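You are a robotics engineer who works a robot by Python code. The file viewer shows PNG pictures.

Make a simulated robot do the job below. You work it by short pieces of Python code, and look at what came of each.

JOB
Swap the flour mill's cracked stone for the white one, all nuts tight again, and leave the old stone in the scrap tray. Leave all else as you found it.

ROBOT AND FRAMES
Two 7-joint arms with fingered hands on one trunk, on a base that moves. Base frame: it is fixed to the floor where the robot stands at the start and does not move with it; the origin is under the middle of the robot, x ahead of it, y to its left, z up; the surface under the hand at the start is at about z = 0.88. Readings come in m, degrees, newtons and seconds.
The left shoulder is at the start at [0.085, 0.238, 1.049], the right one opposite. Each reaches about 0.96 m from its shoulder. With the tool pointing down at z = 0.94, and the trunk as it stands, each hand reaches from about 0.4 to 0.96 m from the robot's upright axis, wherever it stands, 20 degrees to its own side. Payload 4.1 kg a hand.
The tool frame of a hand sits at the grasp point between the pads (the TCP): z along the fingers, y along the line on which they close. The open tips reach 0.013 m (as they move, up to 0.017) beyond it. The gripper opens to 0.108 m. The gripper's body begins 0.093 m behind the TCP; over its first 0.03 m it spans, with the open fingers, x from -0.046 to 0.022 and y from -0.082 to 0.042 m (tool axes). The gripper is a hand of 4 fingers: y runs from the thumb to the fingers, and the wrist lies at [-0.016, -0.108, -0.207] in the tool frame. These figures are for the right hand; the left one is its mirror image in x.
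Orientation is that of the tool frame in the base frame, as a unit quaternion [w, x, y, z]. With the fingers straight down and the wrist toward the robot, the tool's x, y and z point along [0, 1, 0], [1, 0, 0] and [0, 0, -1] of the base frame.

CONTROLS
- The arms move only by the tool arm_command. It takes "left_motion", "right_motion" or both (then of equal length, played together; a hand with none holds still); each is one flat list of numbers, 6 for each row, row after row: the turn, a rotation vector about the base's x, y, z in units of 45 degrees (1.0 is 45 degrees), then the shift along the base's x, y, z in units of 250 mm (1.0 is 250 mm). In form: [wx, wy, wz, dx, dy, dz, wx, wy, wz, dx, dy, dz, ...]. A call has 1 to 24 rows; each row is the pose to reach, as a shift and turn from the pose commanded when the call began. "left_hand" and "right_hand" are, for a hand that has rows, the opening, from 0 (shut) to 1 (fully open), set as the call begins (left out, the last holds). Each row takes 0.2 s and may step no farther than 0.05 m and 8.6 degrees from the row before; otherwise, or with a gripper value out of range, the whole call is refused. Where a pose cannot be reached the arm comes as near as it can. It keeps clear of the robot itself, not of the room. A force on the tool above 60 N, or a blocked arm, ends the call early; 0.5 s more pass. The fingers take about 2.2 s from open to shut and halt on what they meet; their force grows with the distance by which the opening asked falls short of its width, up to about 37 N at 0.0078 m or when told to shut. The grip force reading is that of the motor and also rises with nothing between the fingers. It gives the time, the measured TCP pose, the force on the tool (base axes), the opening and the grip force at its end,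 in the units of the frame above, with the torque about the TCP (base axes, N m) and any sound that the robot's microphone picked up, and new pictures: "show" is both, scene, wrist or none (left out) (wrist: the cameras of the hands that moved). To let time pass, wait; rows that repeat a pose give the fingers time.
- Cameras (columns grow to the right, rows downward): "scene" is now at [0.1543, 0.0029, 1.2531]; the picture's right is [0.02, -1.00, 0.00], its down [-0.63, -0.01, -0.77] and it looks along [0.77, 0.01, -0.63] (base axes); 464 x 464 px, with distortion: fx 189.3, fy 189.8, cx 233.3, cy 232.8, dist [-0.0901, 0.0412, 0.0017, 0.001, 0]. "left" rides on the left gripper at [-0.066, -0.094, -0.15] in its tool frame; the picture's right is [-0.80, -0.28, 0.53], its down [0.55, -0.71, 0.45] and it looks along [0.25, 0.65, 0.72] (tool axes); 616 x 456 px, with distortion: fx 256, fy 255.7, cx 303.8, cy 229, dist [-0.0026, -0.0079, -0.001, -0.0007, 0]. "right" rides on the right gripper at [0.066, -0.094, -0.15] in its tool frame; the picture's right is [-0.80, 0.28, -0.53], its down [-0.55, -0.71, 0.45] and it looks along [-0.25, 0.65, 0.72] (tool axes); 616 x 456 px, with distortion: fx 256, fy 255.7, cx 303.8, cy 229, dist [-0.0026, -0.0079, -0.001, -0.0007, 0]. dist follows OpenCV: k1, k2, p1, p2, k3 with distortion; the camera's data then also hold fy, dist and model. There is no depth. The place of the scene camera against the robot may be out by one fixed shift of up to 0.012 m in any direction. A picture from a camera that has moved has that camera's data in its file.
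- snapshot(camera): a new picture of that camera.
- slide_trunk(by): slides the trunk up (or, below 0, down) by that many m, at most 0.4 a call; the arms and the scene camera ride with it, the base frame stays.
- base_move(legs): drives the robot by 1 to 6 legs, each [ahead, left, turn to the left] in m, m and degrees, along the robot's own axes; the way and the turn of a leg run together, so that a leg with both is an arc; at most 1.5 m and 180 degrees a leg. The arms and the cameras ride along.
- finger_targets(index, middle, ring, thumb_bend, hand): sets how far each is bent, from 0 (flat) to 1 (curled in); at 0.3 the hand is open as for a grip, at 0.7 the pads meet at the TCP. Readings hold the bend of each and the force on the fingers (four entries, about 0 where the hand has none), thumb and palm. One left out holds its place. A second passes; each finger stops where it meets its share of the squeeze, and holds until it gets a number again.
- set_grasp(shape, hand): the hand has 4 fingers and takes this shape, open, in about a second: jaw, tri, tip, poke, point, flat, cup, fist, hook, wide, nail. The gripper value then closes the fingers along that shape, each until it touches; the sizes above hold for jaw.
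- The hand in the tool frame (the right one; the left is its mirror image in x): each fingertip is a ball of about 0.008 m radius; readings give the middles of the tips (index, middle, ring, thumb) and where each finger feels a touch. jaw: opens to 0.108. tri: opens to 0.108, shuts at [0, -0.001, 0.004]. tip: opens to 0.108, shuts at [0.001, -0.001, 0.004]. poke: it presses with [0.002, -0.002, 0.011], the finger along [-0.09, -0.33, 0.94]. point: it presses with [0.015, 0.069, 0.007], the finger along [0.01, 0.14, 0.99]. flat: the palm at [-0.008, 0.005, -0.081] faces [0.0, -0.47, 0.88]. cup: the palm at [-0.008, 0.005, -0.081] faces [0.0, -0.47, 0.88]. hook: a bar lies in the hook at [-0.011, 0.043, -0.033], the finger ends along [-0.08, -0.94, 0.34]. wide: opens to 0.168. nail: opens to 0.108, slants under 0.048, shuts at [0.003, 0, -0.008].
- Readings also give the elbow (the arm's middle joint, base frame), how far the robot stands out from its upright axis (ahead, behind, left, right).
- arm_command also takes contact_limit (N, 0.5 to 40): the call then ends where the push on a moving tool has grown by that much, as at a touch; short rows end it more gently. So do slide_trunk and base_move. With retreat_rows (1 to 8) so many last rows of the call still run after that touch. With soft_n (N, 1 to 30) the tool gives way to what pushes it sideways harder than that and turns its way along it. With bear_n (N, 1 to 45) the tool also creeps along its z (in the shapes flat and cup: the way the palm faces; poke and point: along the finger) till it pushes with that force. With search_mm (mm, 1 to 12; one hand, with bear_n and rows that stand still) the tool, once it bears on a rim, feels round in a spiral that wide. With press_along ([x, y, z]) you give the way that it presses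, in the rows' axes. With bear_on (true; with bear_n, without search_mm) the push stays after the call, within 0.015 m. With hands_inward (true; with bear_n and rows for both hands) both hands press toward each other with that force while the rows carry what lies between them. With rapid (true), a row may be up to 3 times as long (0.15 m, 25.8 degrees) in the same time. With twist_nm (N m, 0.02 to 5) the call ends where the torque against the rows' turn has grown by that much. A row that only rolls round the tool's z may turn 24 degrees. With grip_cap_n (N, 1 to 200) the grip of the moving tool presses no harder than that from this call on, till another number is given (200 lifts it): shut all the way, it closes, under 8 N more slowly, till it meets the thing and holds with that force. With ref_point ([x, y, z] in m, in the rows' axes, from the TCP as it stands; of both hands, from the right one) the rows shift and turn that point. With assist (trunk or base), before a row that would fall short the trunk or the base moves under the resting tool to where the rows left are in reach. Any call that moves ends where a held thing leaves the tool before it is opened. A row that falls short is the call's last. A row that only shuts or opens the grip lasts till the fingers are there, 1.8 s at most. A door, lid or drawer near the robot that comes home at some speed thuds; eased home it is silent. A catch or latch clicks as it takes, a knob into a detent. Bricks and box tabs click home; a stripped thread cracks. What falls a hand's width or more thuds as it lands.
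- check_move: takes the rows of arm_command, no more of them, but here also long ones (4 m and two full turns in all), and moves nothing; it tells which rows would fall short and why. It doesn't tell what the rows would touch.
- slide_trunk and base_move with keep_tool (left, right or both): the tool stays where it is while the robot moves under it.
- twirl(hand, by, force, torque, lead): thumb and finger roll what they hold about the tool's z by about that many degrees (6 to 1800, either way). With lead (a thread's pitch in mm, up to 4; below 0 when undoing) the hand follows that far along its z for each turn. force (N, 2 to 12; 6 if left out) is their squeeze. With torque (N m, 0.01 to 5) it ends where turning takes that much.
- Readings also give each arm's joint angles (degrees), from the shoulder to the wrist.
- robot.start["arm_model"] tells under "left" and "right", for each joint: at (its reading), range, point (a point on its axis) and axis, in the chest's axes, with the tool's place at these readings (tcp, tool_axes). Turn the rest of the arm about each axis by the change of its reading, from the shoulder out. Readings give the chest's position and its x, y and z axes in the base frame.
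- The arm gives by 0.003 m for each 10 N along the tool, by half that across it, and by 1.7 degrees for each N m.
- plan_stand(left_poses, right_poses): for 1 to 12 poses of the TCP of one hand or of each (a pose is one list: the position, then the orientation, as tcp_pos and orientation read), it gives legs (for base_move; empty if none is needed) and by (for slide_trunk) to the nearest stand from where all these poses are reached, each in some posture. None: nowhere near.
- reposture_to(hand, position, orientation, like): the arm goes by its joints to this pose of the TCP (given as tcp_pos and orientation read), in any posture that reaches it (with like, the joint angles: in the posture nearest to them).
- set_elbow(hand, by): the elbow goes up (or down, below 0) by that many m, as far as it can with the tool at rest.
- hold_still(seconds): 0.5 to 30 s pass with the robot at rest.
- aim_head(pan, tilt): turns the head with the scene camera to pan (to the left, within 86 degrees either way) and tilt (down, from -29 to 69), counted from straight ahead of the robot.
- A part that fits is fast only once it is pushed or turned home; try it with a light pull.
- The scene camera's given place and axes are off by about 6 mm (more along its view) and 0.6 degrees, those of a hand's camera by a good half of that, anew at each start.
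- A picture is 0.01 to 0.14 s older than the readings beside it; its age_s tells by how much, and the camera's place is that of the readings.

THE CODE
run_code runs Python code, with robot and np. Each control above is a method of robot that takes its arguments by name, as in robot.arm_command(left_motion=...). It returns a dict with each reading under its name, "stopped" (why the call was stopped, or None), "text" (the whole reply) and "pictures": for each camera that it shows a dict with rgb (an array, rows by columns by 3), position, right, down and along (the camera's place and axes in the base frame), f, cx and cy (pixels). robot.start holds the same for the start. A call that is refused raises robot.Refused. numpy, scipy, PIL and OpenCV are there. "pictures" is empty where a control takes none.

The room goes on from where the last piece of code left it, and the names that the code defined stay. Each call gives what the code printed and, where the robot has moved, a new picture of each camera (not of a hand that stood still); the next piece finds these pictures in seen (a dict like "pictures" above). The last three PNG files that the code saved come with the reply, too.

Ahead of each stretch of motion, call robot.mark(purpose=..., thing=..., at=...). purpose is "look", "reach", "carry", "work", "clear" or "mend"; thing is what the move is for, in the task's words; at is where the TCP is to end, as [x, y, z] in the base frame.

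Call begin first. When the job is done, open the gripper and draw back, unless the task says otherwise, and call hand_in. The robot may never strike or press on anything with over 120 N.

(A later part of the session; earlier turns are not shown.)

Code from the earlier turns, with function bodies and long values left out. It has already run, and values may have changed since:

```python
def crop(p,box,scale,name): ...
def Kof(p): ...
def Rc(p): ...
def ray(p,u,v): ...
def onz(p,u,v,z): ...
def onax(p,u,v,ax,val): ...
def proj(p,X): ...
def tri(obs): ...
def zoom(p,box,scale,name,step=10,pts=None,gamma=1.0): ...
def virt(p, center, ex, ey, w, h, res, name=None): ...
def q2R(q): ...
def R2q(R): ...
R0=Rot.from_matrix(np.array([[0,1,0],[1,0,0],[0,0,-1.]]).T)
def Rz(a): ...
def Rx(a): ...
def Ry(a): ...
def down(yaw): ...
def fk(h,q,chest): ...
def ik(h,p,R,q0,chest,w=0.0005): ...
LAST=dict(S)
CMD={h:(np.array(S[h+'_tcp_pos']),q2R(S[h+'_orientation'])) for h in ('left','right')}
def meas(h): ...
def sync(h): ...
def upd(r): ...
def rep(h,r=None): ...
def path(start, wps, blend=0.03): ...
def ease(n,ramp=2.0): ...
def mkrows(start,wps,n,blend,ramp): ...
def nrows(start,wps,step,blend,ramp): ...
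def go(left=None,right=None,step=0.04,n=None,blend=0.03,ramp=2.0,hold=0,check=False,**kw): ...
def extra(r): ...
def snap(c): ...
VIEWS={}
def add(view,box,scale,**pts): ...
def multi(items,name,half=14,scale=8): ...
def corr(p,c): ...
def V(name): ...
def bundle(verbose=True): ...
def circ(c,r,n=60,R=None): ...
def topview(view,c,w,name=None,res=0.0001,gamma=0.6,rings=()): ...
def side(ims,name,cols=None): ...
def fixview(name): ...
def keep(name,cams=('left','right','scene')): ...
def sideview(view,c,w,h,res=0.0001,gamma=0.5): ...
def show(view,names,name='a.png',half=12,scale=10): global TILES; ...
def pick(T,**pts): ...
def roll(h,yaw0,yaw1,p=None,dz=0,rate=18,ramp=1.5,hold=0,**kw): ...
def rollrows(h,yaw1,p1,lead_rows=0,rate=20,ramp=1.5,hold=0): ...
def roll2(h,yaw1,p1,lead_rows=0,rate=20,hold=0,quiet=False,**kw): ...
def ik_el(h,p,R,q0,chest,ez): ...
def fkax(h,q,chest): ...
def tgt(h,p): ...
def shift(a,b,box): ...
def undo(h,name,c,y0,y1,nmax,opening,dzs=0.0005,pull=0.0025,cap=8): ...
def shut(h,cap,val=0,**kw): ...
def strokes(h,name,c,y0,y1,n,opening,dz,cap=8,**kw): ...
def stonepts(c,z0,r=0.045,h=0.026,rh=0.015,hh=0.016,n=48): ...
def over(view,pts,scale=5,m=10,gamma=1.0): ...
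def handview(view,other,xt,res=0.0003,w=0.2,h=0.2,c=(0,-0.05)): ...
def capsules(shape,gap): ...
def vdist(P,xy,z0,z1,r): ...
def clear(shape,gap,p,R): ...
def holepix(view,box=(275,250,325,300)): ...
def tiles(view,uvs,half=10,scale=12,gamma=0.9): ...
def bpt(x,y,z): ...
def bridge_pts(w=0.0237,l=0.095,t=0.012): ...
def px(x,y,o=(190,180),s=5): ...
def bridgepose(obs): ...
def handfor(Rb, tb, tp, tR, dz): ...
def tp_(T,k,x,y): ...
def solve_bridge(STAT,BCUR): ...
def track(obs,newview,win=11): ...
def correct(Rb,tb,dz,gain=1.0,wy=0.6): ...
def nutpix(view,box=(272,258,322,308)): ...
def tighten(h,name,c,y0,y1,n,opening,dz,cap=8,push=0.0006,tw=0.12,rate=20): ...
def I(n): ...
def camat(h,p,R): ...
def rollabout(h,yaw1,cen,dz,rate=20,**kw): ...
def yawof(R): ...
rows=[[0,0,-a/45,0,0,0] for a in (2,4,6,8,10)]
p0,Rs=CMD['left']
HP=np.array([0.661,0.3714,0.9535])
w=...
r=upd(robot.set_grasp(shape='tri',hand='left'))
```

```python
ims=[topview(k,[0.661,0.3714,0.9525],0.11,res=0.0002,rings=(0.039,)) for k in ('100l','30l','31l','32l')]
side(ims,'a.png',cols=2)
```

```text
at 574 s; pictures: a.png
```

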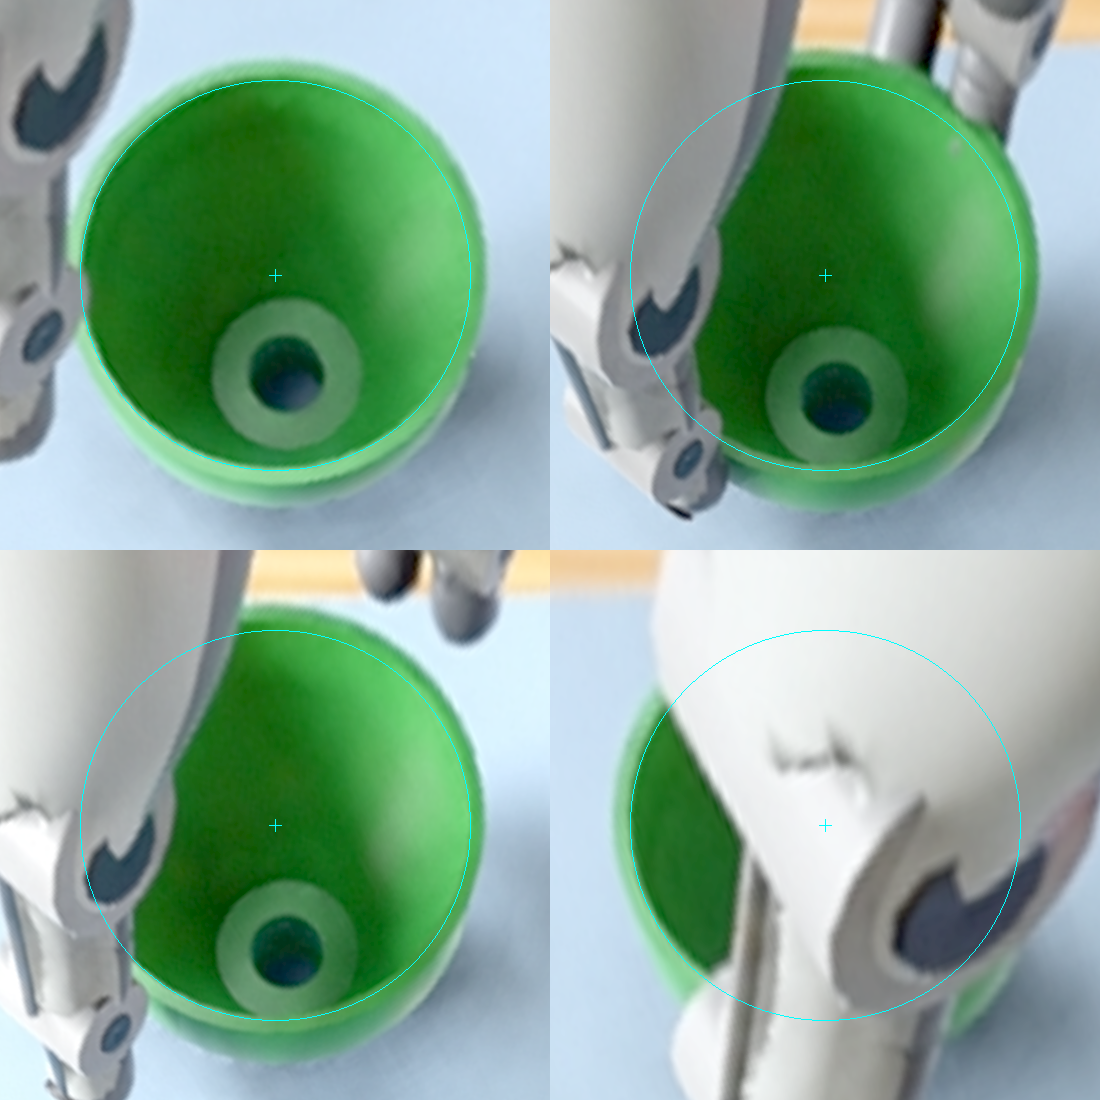

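```python
p=tgt('left',[0.6612,0.3714,0.9538])
r=go(left=[(p,down(-30))],step=0.02)
r=shut('left',7)
keep('101',('left',)); print(LAST.get('left_touch'))
ims=[topview(k,[0.661,0.3714,0.9525],0.11,res=0.0002,rings=(0.039,)) for k in ('101l','30l')]
side(ims,'a.png',cols=2)
```

```text
left t 576.6 p [0.6616 0.3691 0.9532] rpy [  0.1   0.2 -30.3] F [-0.9, -0.5, 0.0] T [-0.02, -0.02, 0.0] gap 0.1055 gf 0.1 ff [0.0, 0.1, 0.0, 0.0, 0.0, 0.1] stop None
left t 578.5 p [0.6615 0.3692 0.9527] rpy [  0.1   0.2 -30.3] F [0.3, 0.3, 0.7] T [-0.01, -0.01, -0.02] gap 0.0853 gf 6.8 ff [0.1, 4.3, 0.0, 0.1, 4.5, 0.0] stop None
   tips [[-0.0084, 0.0553, 0.0061], [0.0104, 0.048, 0.0043], [0.0266, -0.0069, -0.0641], [0.0047, -0.0453, 0.0033]]
[None, [0.0062, 0.0435, 0.0036], None, [0.0042, -0.0383, 0.0032]]
at 579 s; pictures: scene, left, a.png
```

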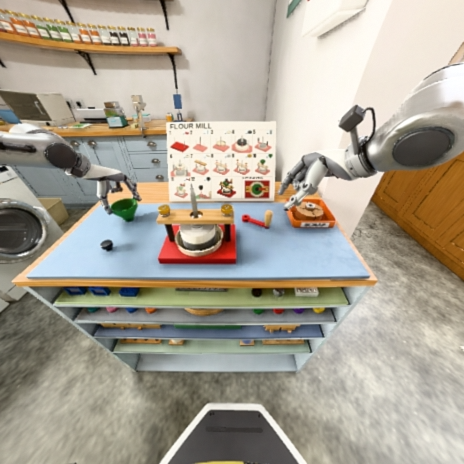

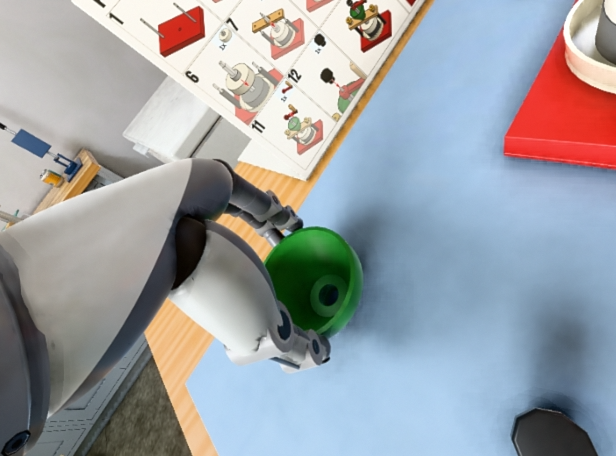

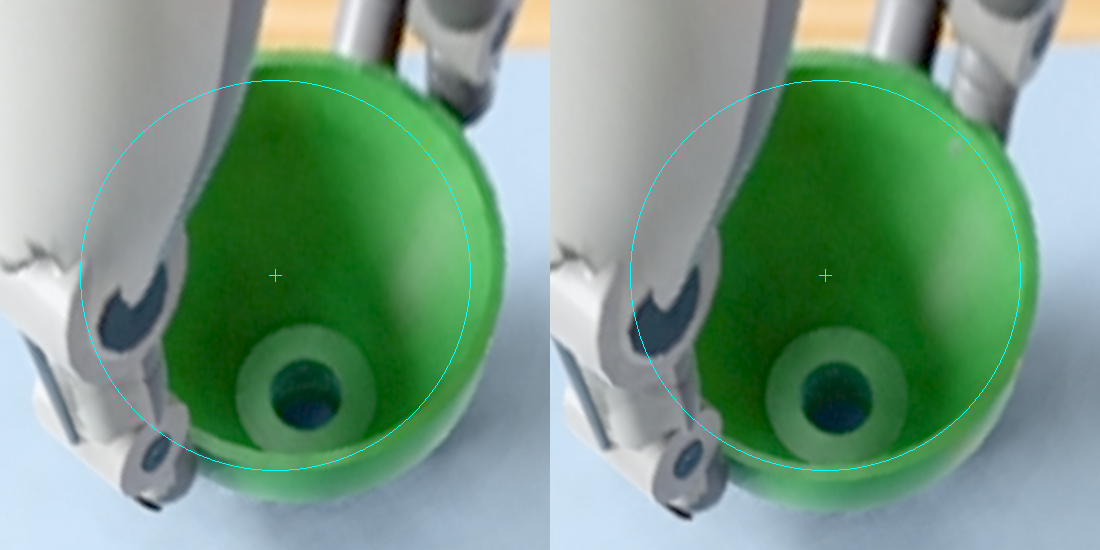

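```python
r=upd(robot.arm_command(left_motion=[0.]*18,left_hand=0,grip_cap_n=9)); rep('left'); print(LAST['left_fingertips'],LAST.get('left_touch'))
keep('102',('left',))
ims=[topview(k,[0.661,0.3714,0.9525],0.11,res=0.0002,rings=(0.039,)) for k in ('102l','30l')]
side(ims,'a.png',cols=2)
print(VIEWS['30l']['tips'],VIEWS['28l']['tips'],VIEWS['26l']['tips'])
```

```text
left t 579.6 p [0.6622 0.3695 0.9527] rpy [  0.1   0.2 -30.3] F [0.2, -1.1, -0.2] T [-0.01, 0.02, -0.02] gap 0.0819 gf 8.4 ff [0.0, 6.2, 0.0, 0.0, 6.8, 0.0] stop None
[[-0.0089, 0.051, 0.0056], [0.0104, 0.048, 0.0043], [0.0275, -0.0044, -0.0706], [0.005, -0.0442, 0.0037]] [None, [0.0064, 0.0427, 0.0036], None, [0.0042, -0.0382, 0.0026]]
[[-0.0098  0.0451  0.0055]
 [ 0.0089  0.0459  0.0037]
 [ 0.0278 -0.0054 -0.071 ]
 [ 0.0046 -0.0465  0.0026]] [[-0.0091  0.0449  0.0043]
 [ 0.0104  0.0459  0.0041]
 [ 0.0278 -0.0054 -0.071 ]
 [ 0.0046 -0.0465  0.0026]] [[-0.0103  0.0445  0.0043]
 [ 0.0104  0.0459  0.0041]
 [ 0.0273 -0.0071 -0.0651]
 [ 0.0046 -0.0465  0.0026]]
at 580 s; pictures: scene, left, a.png
```

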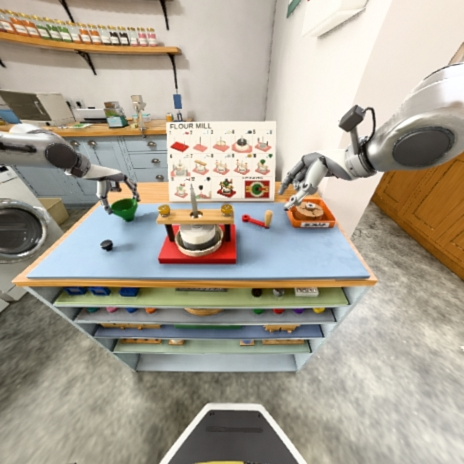

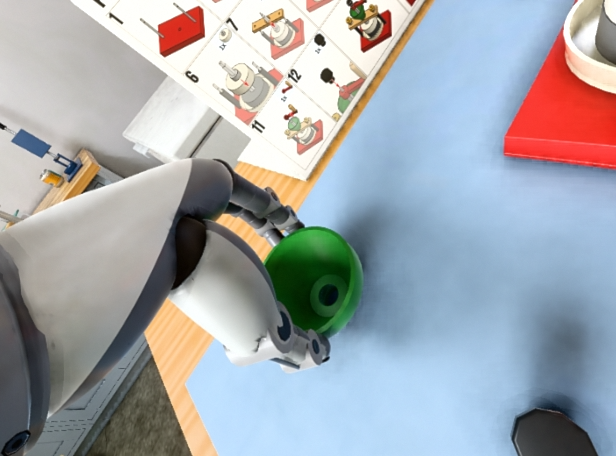

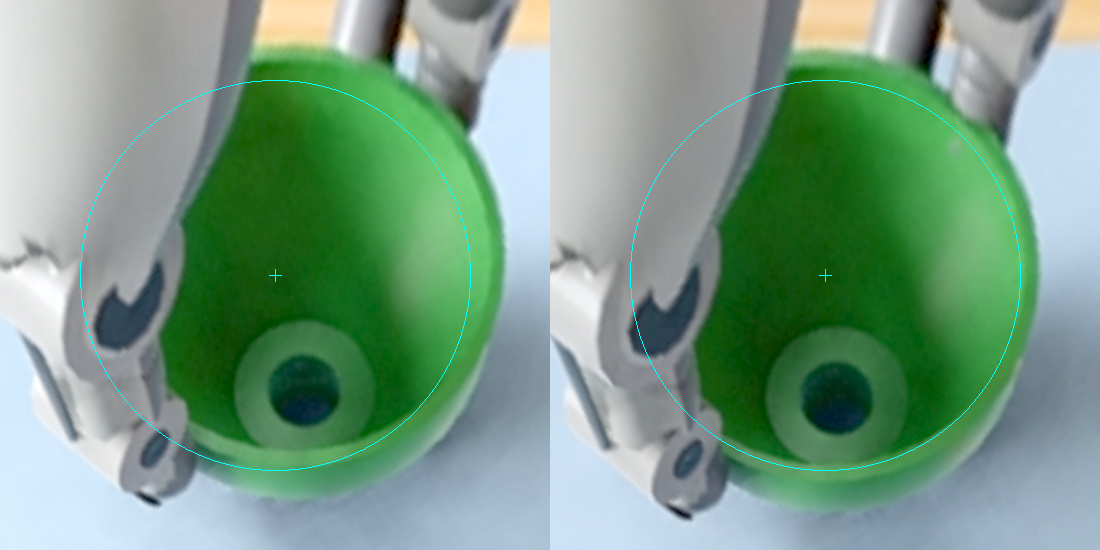

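```python
r=upd(robot.hold_still(seconds=1.2)); rep('left'); print(LAST['left_fingertips'],LAST.get('left_touch'))
keep('103',('left',))
ims=[topview(k,[0.661,0.3714,0.9525],0.11,res=0.0002,rings=(0.039,)) for k in ('103l','30l')]
side(ims,'a.png',cols=2)
w=[(CMD['left'][0]+[0,0,0.04],down(-30),0.03),(np.array([0.64,0.33,1.13]),down(-30),0.07),(np.array([0.545,0.13,1.185]),down(-30),0.03),(np.array([0.533,0.099,1.168]),down(-30))]
r=go(left=w,check=True,step=0.03)
```

```text
left t 580.8 p [0.6623 0.3695 0.9527] rpy [  0.1   0.2 -30.3] F [-0.4, 0.5, 0.2] T [-0.01, -0.01, 0.02] gap 0.0815 gf 9.3 ff [0.1, 6.1, 0.0, 0.0, 6.7, 0.1] stop None
[[-0.0089, 0.051, 0.0056], [0.0104, 0.048, 0.0043], [0.0275, -0.0044, -0.0706], [0.005, -0.0442, 0.0037]] [None, [0.0068, 0.0428, 0.004], None, [0.004, -0.0384, 0.0023]]
17 rows: every row is in reach
left fingertips at the last pose, as now bent (base frame): [[0.573, 0.066, 1.161], [0.58, 0.084, 1.163], [0.544, 0.124, 1.239], [0.498, 0.126, 1.165]]
at 581 s; pictures: scene, a.png
```

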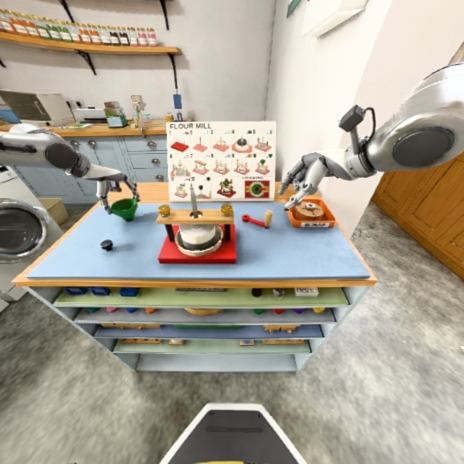

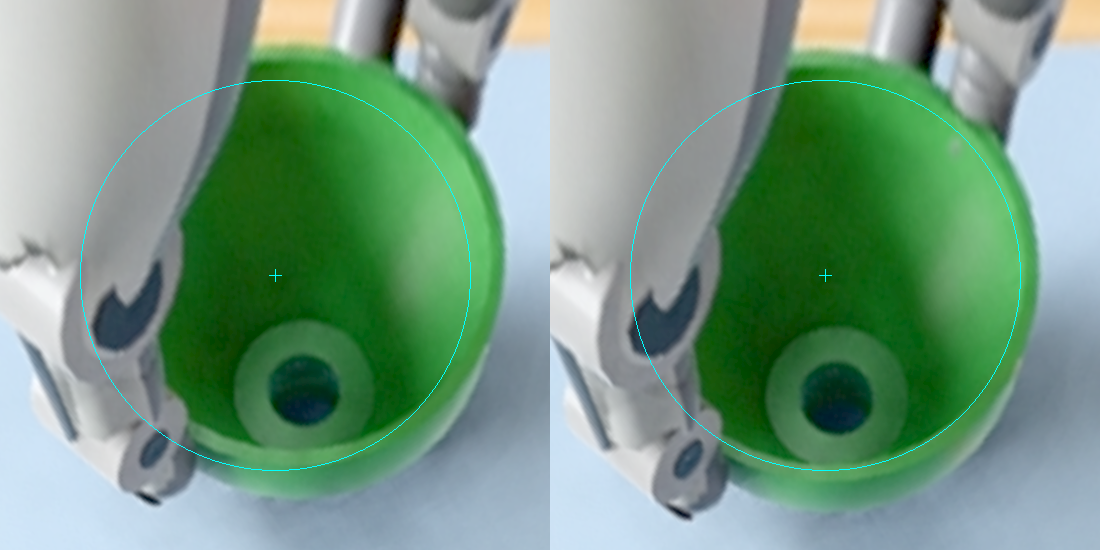

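```python
b=LAST['left_bend']; print(b)
r=upd(robot.finger_targets(index=b[0]+0.05,hand='left')); rep('left'); print(LAST['left_bend'],LAST['left_fingertips'],LAST.get('left_touch'))
keep('104',('left',))
ims=[topview(k,[0.661,0.3714,0.9525],0.11,res=0.0002,rings=(0.039,)) for k in ('104l','103l')]
side(ims,'a.png',cols=2)
```

```text
[0.37, 0.4, 1.0, 0.43]
left t 581.8 p [0.6622 0.3696 0.9527] rpy [  0.1   0.2 -30.3] F [-0.5, -0.3, -1.1] T [-0.01, -0.01, -0.01] gap 0.0842 gf 7.1 ff [0.0, 6.3, 0.1, 0.0, 6.9, 0.0] stop None
[0.35, 0.4, 1.0, 0.42] [[-0.0099, 0.054, 0.0053], [0.0104, 0.048, 0.0043], [0.0275, -0.0044, -0.0706], [0.005, -0.0442, 0.0037]] [None, [0.0076, 0.0433, 0.0045], None, [0.0039, -0.0389, 0.0032]]
at 582 s; pictures: scene, a.png
```

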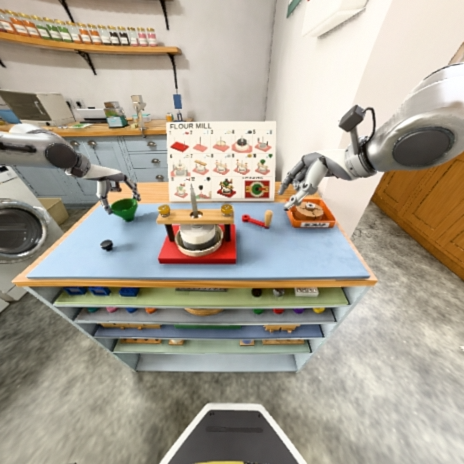

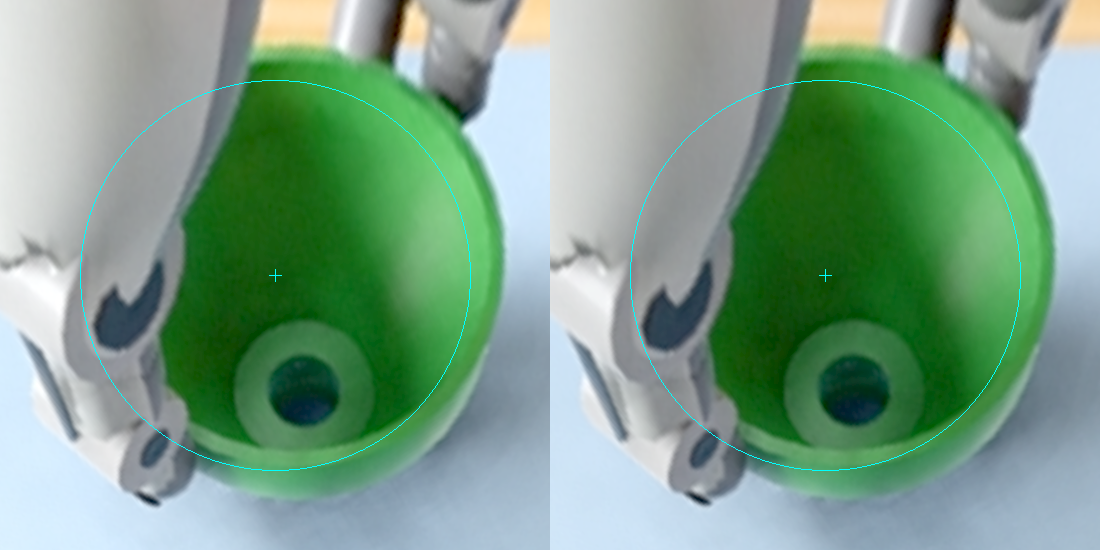

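```python
r=upd(robot.arm_command(left_motion=[0.]*24,left_hand=0,grip_cap_n=12)); rep('left'); print(LAST['left_bend'],LAST['left_fingertips'],LAST.get('left_touch'))
keep('105',('left',))
ims=[topview(k,[0.661,0.3714,0.9525],0.11,res=0.0002,rings=(0.039,)) for k in ('105l','103l')]
side(ims,'a.png',cols=2)
```

```text
left t 583.1 p [0.662  0.3696 0.9528] rpy [  0.1   0.2 -30.3] F [0.4, 0.2, -0.4] T [0.01, 0.0, 0.0] gap 0.0793 gf 11.9 ff [4.0, 3.7, 0.1, 0.1, 8.3, 0.0] stop None
[0.4, 0.41, 0.96, 0.41] [[-0.0096, 0.0472, 0.0053], [0.0102, 0.0471, 0.0047], [0.0268, -0.0083, -0.0615], [0.0053, -0.0449, 0.0026]] [[-0.0085, 0.0422, 0.0048], [0.0075, 0.0416, 0.0044], None, [0.0042, -0.0392, 0.0034]]
at 583 s; pictures: scene, left, a.png
```

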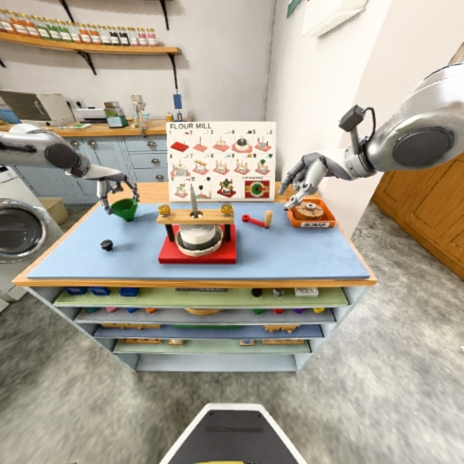

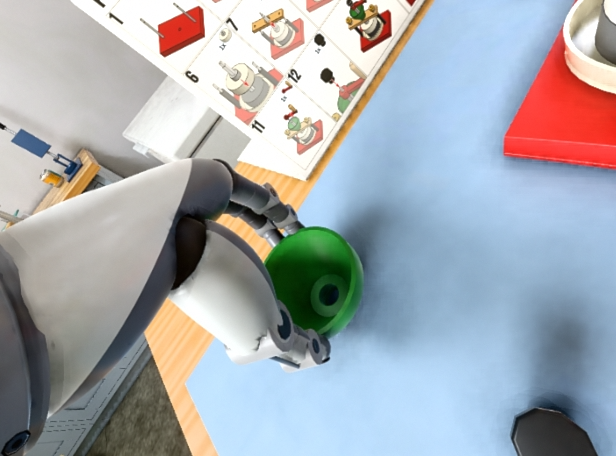

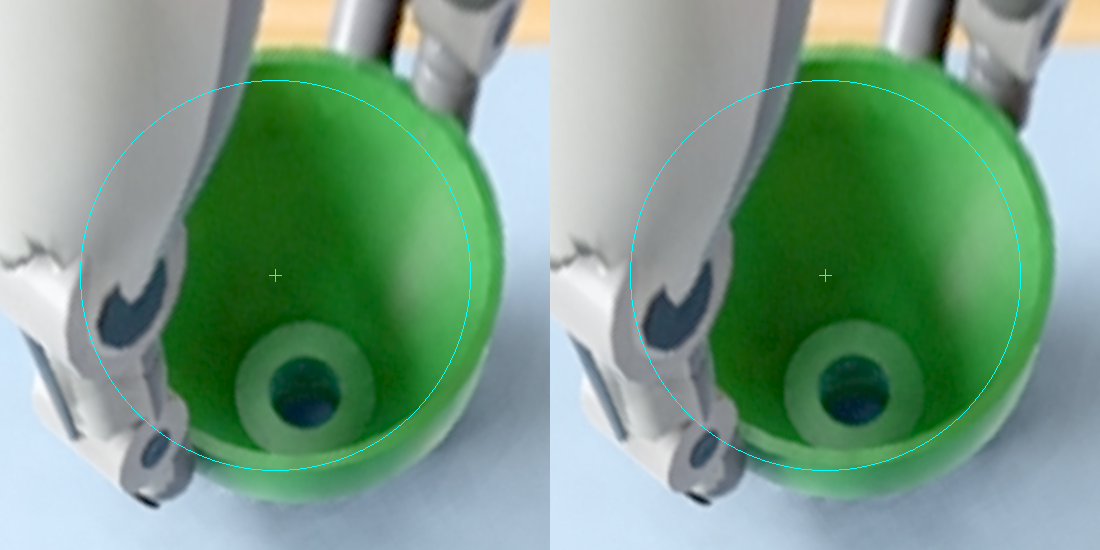

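```python
robot.mark(purpose='carry',thing='hopper',at=[0.534,0.1,1.0495])
w=[(CMD['left'][0]+[0,0,0.04],down(-30),0.03),(np.array([0.64,0.33,1.13]),down(-30),0.07),(np.array([0.545,0.13,1.18]),down(-30),0.025),(np.array([0.534,0.1005,1.162]),down(-30))]
r=go(left=w,step=0.03)
keep('106'); print(LAST['left_fingertips'],LAST.get('left_touch'))
c=[0.5335,0.1,1.10]
side([sideview('106l',c,0.1,0.14,res=0.0002),sideview('106r',c,0.1,0.14,res=0.0002),sideview('106s',c,0.1,0.14,res=0.0002)],'a.png',cols=3)
```

```text
left t 587.7 p [0.5341 0.1019 1.1622] rpy [  0.1   0.2 -30.3] F [0.9, 0.0, -0.1] T [0.0, 0.04, -0.01] gap 0.0752 gf 12.0 ff [5.3, 5.2, 0.1, 0.0, 10.4, 0.0] stop None
[[-0.0103, 0.0461, 0.0037], [0.0086, 0.0459, 0.0037], [0.0266, -0.0055, -0.0704], [0.0053, -0.0449, 0.0026]] [[-0.0088, 0.0403, 0.0031], [0.0069, 0.0422, 0.0044], None, [0.0044, -0.0378, 0.0029]]
at 588 s; pictures: scene, left, a.png
```

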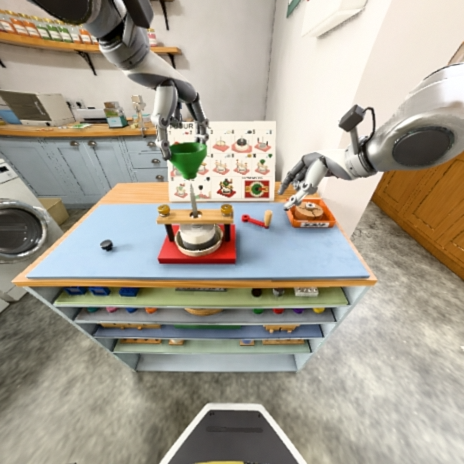

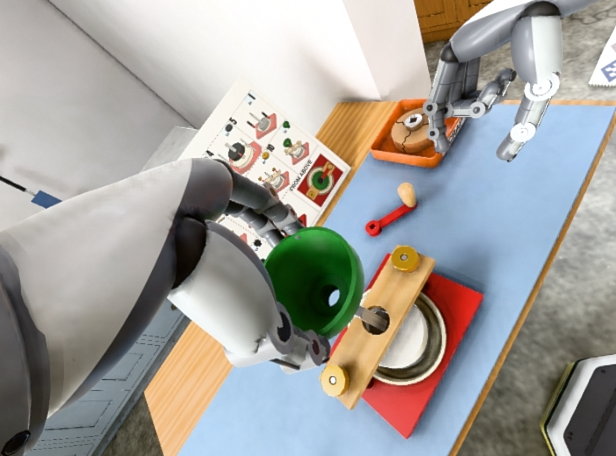

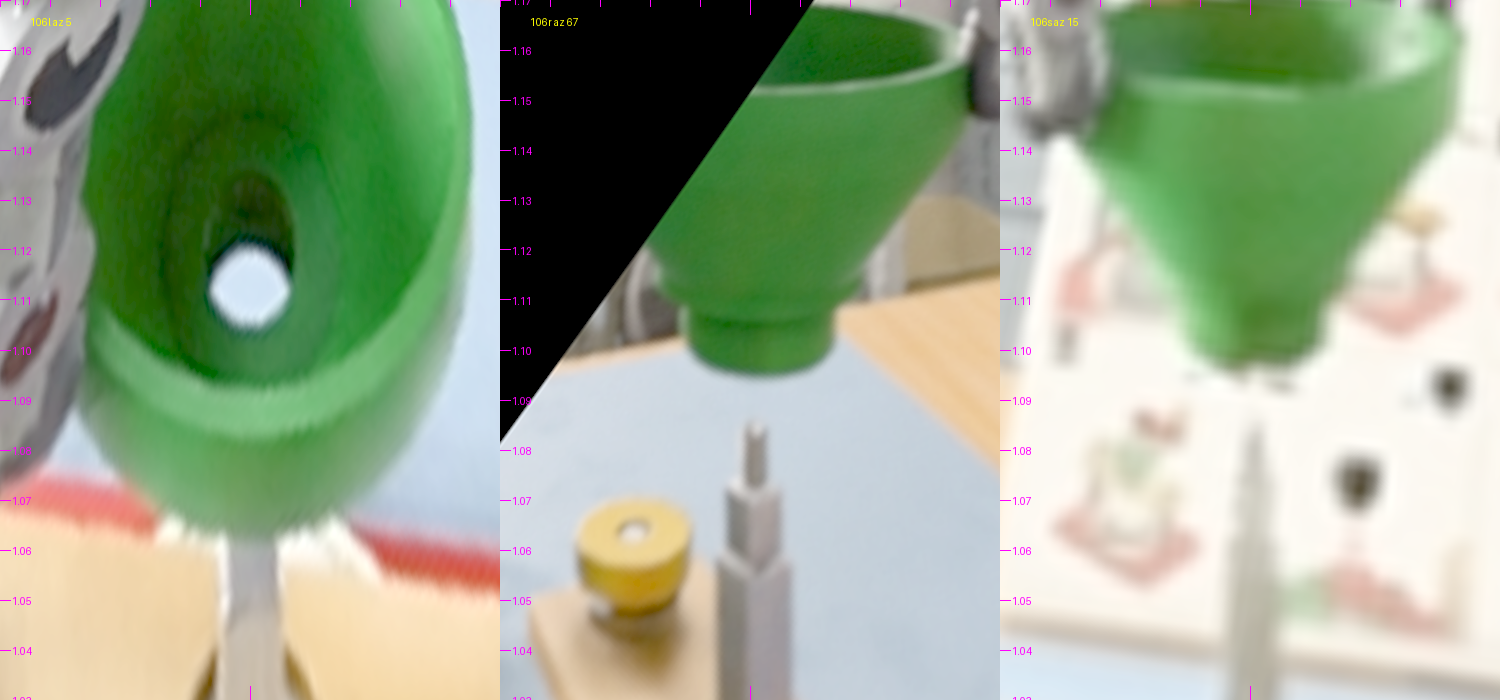

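```python
p=CMD['left'][0]+[-0.0006,-0.0002,0]
r=go(left=[(p+[0,0,-0.008],down(-30),0.002),(np.r_[p[:2],1.047],down(-30))],step=0.01,contact_limit=3.5); extra(r)
keep('107'); print(LAST['left_fingertips'],LAST.get('left_touch'))
c=[0.5335,0.1,1.05]
side([sideview('107l',c,0.1,0.14,res=0.0002),sideview('107r',c,0.1,0.14,res=0.0002),sideview('107s',c,0.1,0.14,res=0.0002)],'a.png',cols=3)
```

```text
left t 593.3 p [0.535  0.0989 1.0499] rpy [  0.1   0.2 -30.3] F [0.0, 0.1, 1.5] T [-0.01, -0.02, 0.04] gap 0.0773 gf 11.6 ff [5.2, 4.7, 0.0, 0.0, 10.1, 0.0] stop stopped in row 14 (left hand): the force on the tool changed by as much as was asked; the commanded pose now lies on the row's line, as far along as the tool got
left joints allow a turn about the tool's z of: [210.0, -160.0]
stopped in row 14 (left hand): the force on the tool changed by as much as was asked; the commanded pose now lies on the row's line, as far along as the tool got
[[-0.01, 0.0453, 0.0054], [0.0086, 0.0459, 0.0037], [0.0266, -0.0055, -0.0704], [0.0053, -0.0449, 0.0026]] [[-0.0095, 0.0408, 0.0049], [0.0075, 0.0405, 0.0041], None, [0.0035, -0.0394, 0.0031]]
at 593 s; pictures: scene, left, a.png
```

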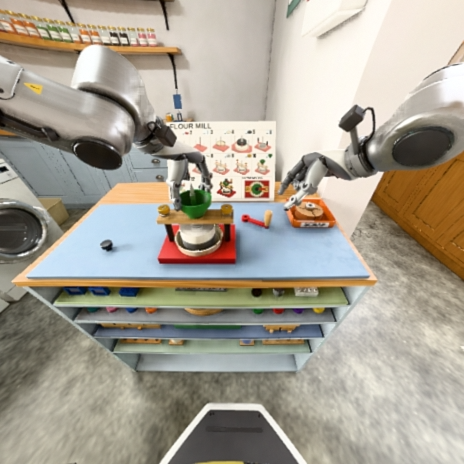

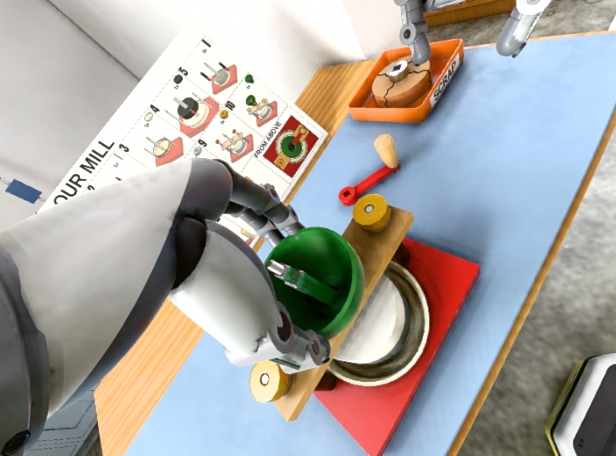

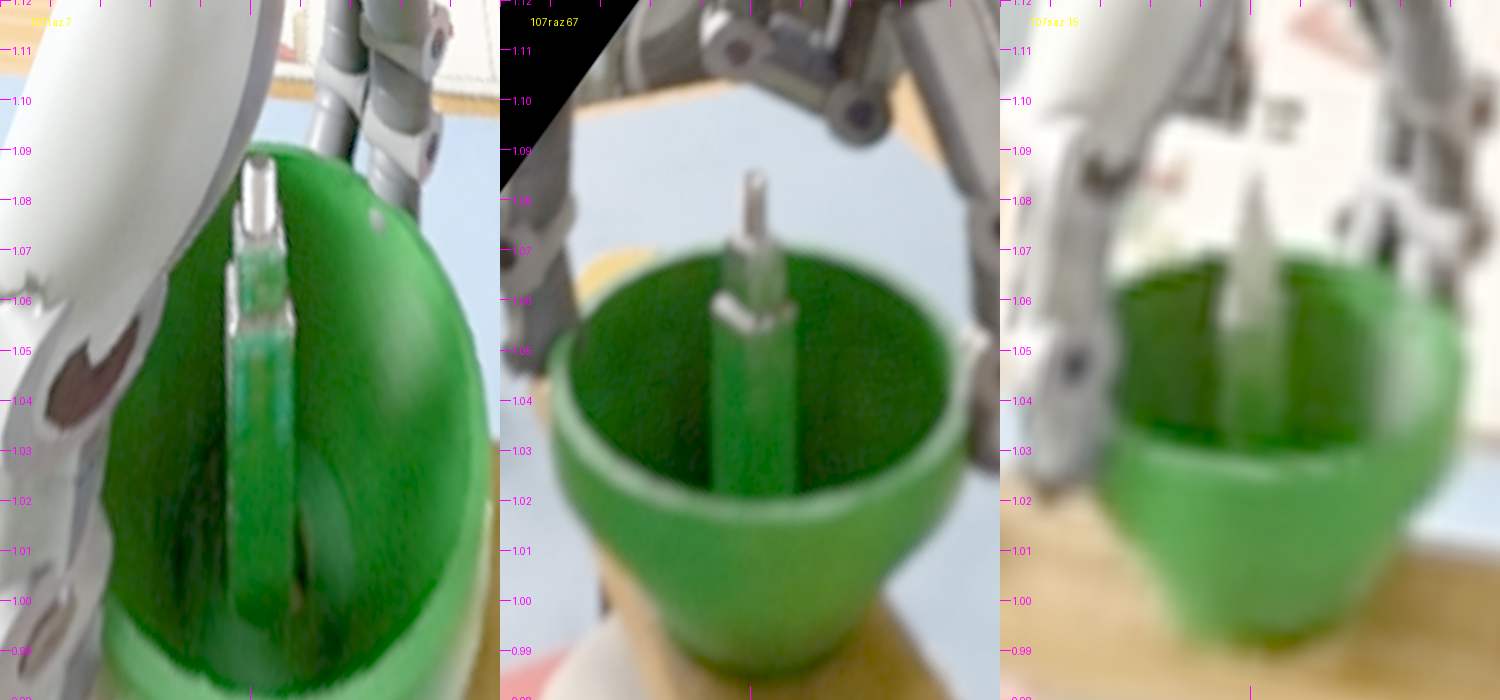

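```python
robot.mark(purpose='work',thing='hopper',at=[0.535,0.099,1.048])
r=go(left=[(CMD['left'][0]+[0,0,-0.003],down(-30))],n=3,ramp=1.0,contact_limit=4); extra(r)
keep('108'); print(LAST['left_fingertips'],LAST.get('left_touch'))
c=[0.5335,0.1,1.05]
side([sideview('107r',c,0.1,0.14,res=0.0002),sideview('108r',c,0.1,0.14,res=0.0002),sideview('26s',c,0.1,0.14,res=0.0002),sideview('108s',c,0.1,0.14,res=0.0002)],'a.png',cols=4)
side([I('26l'),I('108l')],'b.png')
```

```text
left t 594.6 p [0.5341 0.1002 1.0478] rpy [  0.2   0.3 -30.3] F [-0.6, -0.1, 0.2] T [-0.02, 0.03, -0.01] gap 0.0773 gf 11.8 ff [5.8, 4.9, 0.1, 0.0, 10.1, 0.1] stop stopped in row 3 (left hand): the force on the tool changed by as much as was asked; the commanded pose now lies on the row's line, as far along as the tool got
left joints allow a turn about the tool's z of: [210.0, -160.0]
stopped in row 3 (left hand): the force on the tool changed by as much as was asked; the commanded pose now lies on the row's line, as far along as the tool got
[[-0.01, 0.0453, 0.0054], [0.0086, 0.0459, 0.0037], [0.0266, -0.0055, -0.0704], [0.0053, -0.0449, 0.0026]] [[-0.0089, 0.0419, 0.0047], [0.0076, 0.0412, 0.0038], None, [0.0044, -0.0387, 0.0031]]
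Traceback (most recent call last):
  File "code133", line 5, in <module>
    side([sideview('107r',c,0.1,0.14,res=0.0002),sideview('108r',c,0.1,0.14,res=0.0002),sideview('26s',c,0.1,0.14,res=0.0002),sideview('108s',c,0.1,0.14,res=0.0002)],'a.png',cols=4)
                                                                                        ~~~~~~~~^^^^^^^^^^^^^^^^^^^^^^^^^^^^^
  File "code17", line 3, in sideview
    p=V(view) if isinstance(view,str) else view
      ~^^^^^^
  File "code8", line 13, in V
    q=corr(VIEWS[name],CAL[name[-1]]); return q
           ~~~~~^^^^^^
KeyError: '26s'
at 595 s; pictures: scene
```

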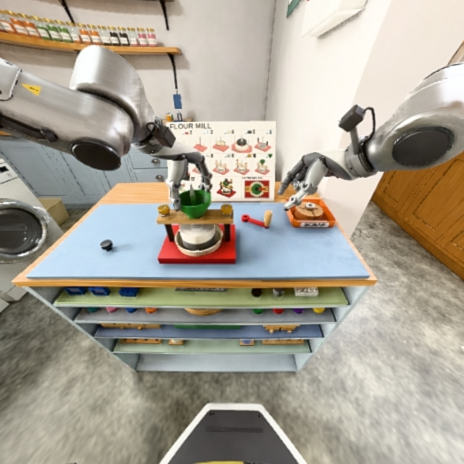

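```python
c=[0.5335,0.1,1.05]
side([sideview('107r',c,0.1,0.14,res=0.0002),sideview('108r',c,0.1,0.14,res=0.0002),sideview('25s',c,0.1,0.14,res=0.0002),sideview('108s',c,0.1,0.14,res=0.0002)],'a.png',cols=4)
side([sideview('26l',c,0.1,0.14,res=0.0002),sideview('108l',c,0.1,0.14,res=0.0002),sideview('25r',c,0.1,0.14,res=0.0002)],'b.png')
```

```text
at 595 s; pictures: a.png, b.png
```

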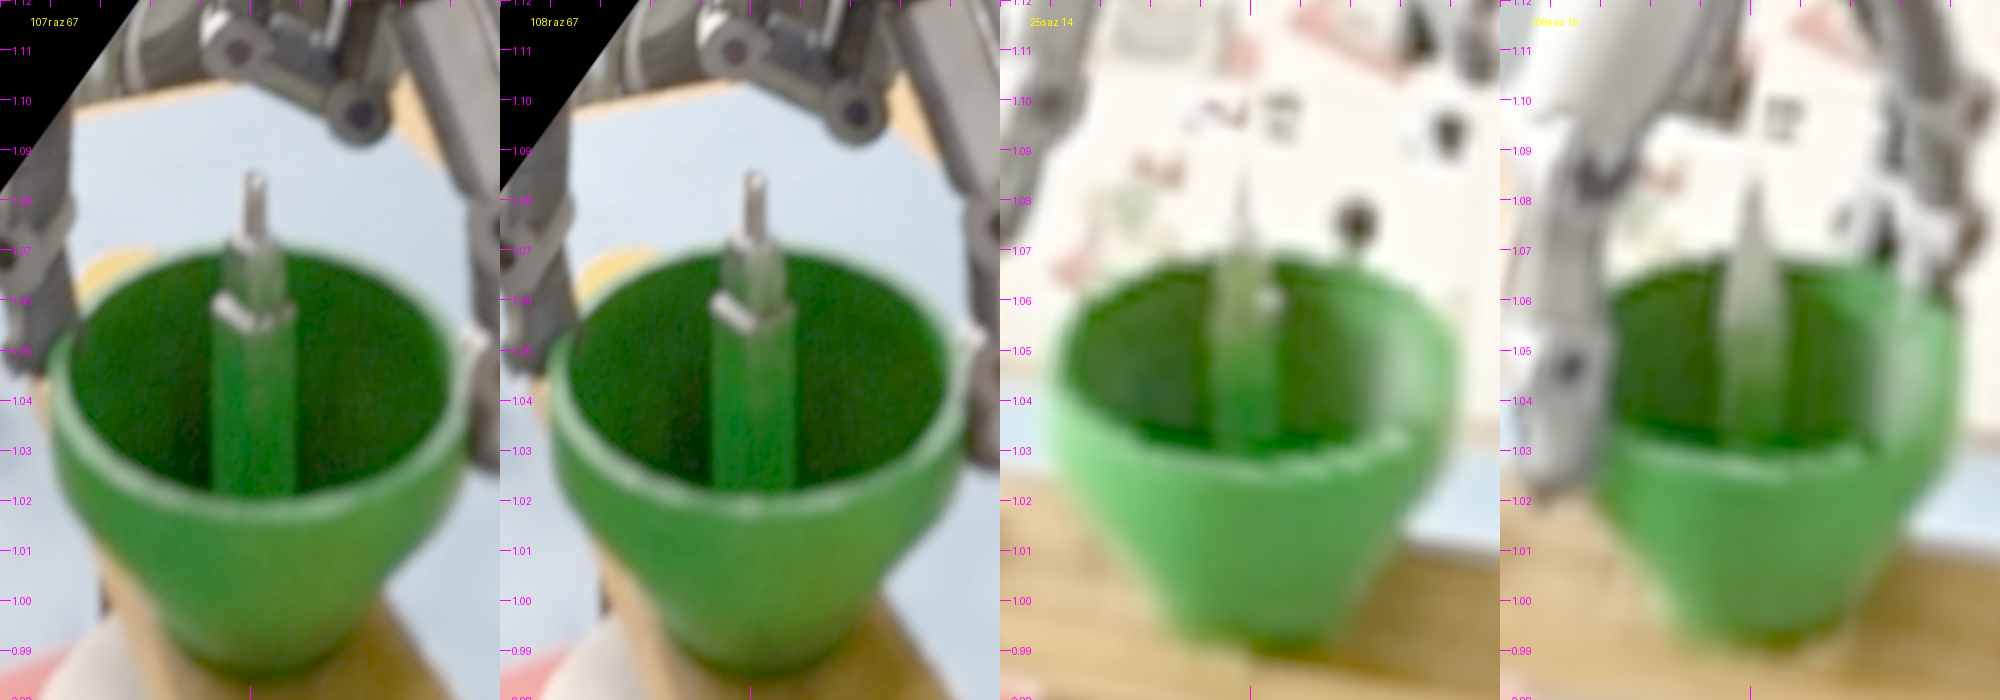

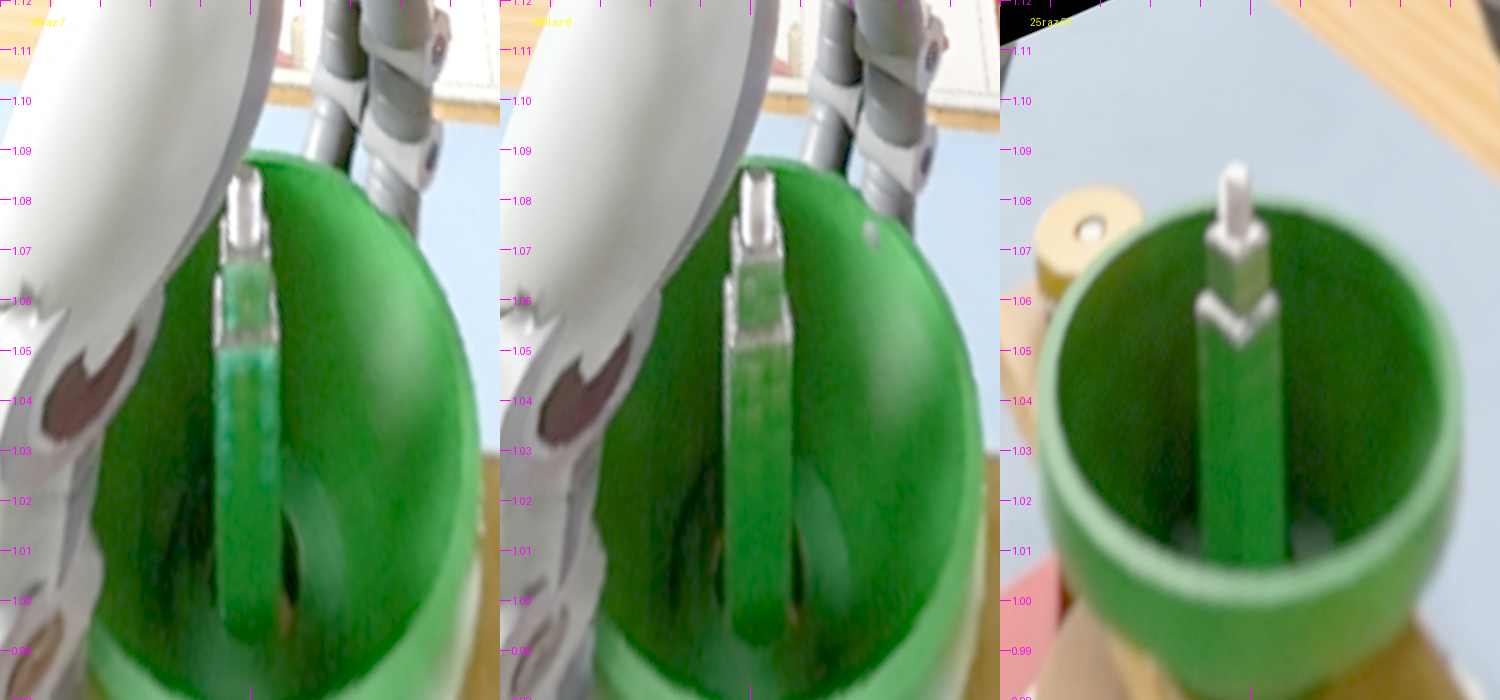

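```python
for k in sorted([k for k in VIEWS if k[-1]=='r'],key=lambda s:int(s[:-1])):
    if 'tcp' in VIEWS[k] and 2<=int(k[:-1])<=26: print(k,np.round(VIEWS[k]['tcp'][0],4),np.round((VIEWS[k]['tcp'][1]*R0.inv()).as_euler('xyz',degrees=True)),np.round(VIEWS[k]['tips'][[0,1,3]],4).tolist())
side([I(k) for k in ('20r','21r','22r','23r','24r','25r')],'a.png',cols=3)
```

```text
2r [ 0.5395 -0.1011  1.1205] [ 0. -0. 35.] [[0.0096, 0.0339, 0.0044], [-0.0101, 0.0345, 0.004], [-0.0034, -0.0352, 0.0031]]
3r [ 0.5397 -0.1011  1.1204] [ 0. -0. 35.] [[0.0096, 0.0339, 0.0044], [-0.0101, 0.0345, 0.004], [-0.0034, -0.0352, 0.0031]]
5r [ 0.5397 -0.1012  1.1204] [ 0. -0. 35.] [[0.0096, 0.0339, 0.0044], [-0.0101, 0.0345, 0.004], [-0.0034, -0.0352, 0.0031]]
6r [ 0.5536 -0.0224  1.1125] [70. -0.  9.] [[0.0106, 0.0322, 0.0037], [-0.01, 0.0312, 0.0041], [-0.0029, -0.0333, 0.003]]
7r [0.5472 0.0167 1.1003] [70. -0.  9.] [[0.0095, 0.0144, 0.0039], [-0.0081, 0.0137, 0.0041], [0.0, -0.0207, 0.0032]]
8r [0.5476 0.0164 1.1005] [70. -0.  9.] [[0.0106, 0.0141, 0.0043], [-0.0089, 0.0125, 0.0036], [-0.0001, -0.0197, 0.0034]]
9r [0.5476 0.0168 1.1006] [70. -0.  9.] [[0.0106, 0.0141, 0.0043], [-0.0089, 0.0125, 0.0036], [-0.0001, -0.0197, 0.0034]]
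10r [0.5477 0.0169 1.1006] [70. -0.  9.] [[0.0106, 0.0141, 0.0043], [-0.0089, 0.0125, 0.0036], [-0.0001, -0.0197, 0.0034]]
11r [0.5477 0.0164 1.1008] [70. -0.  9.] [[0.0106, 0.0141, 0.0043], [-0.0089, 0.0125, 0.0036], [-0.0001, -0.0197, 0.0034]]
12r [0.5474 0.0145 1.1005] [70. -0.  9.] [[0.0096, 0.0143, 0.0047], [-0.0089, 0.0125, 0.0036], [-0.0001, -0.0197, 0.0034]]
13r [0.547  0.0166 1.1004] [70. -0.  9.] [[0.0092, 0.0133, 0.0046], [-0.0097, 0.0125, 0.0036], [-0.0001, -0.0197, 0.0034]]
14r [0.5471 0.0164 1.1005] [70. -0.  9.] [[0.0092, 0.0133, 0.0046], [-0.0097, 0.0125, 0.0036], [-0.0001, -0.0197, 0.0034]]
15r [0.5472 0.0164 1.1014] [70. -0.  9.] [[0.0103, 0.014, 0.0043], [-0.0101, 0.012, 0.0038], [-0.0001, -0.0197, 0.0034]]
16r [0.5472 0.0168 1.1013] [70. -0.  9.] [[0.0103, 0.014, 0.0043], [-0.0101, 0.012, 0.0038], [-0.0001, -0.0197, 0.0034]]
17r [0.5477 0.0159 1.1006] [70. -0.  9.] [[0.0103, 0.014, 0.0043], [-0.0086, 0.0125, 0.0037], [-0.0001, -0.0197, 0.0034]]
18r [0.5477 0.0159 1.1006] [70. -0.  9.] [[0.0103, 0.014, 0.0043], [-0.0086, 0.0125, 0.0037], [-0.0001, -0.0197, 0.0034]]
20r [0.5476 0.0157 1.1007] [70. -0.  9.] [[0.0092, 0.0138, 0.0038], [-0.0086, 0.0125, 0.0037], [-0.0001, -0.0197, 0.0034]]
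21r [0.5488 0.0168 1.1388] [70. -0.  9.] [[0.0103, 0.0141, 0.0043], [-0.0102, 0.012, 0.0038], [-0.0001, -0.0197, 0.0034]]
22r [ 0.6193 -0.1123  0.9852] [ 70.  -0. -31.] [[0.0103, 0.0141, 0.0043], [-0.0095, 0.0109, 0.0044], [-0.0001, -0.0197, 0.0034]]
23r [ 0.6199 -0.1126  0.936 ] [ 70.  -0. -31.] [[0.0103, 0.0141, 0.0043], [-0.0095, 0.0109, 0.0044], [-0.0009, -0.0185, 0.0025]]
24r [ 0.6176 -0.112   0.9364] [ 70.  -0. -31.] [[0.0098, 0.0315, 0.0051], [-0.0099, 0.0322, 0.0037], [-0.0035, -0.0326, 0.0027]]
25r [ 0.5343 -0.0892  1.0759] [ 0.  0. 20.] [[0.0098, 0.0315, 0.0051], [-0.0099, 0.0322, 0.0037], [-0.003, -0.0322, 0.003]]
26r [ 0.5342 -0.0893  1.0759] [ 0.  0. 20.] [[0.0098, 0.0315, 0.0051], [-0.0099, 0.0322, 0.0037], [-0.003, -0.0322, 0.003]]
at 595 s; pictures: a.png
```

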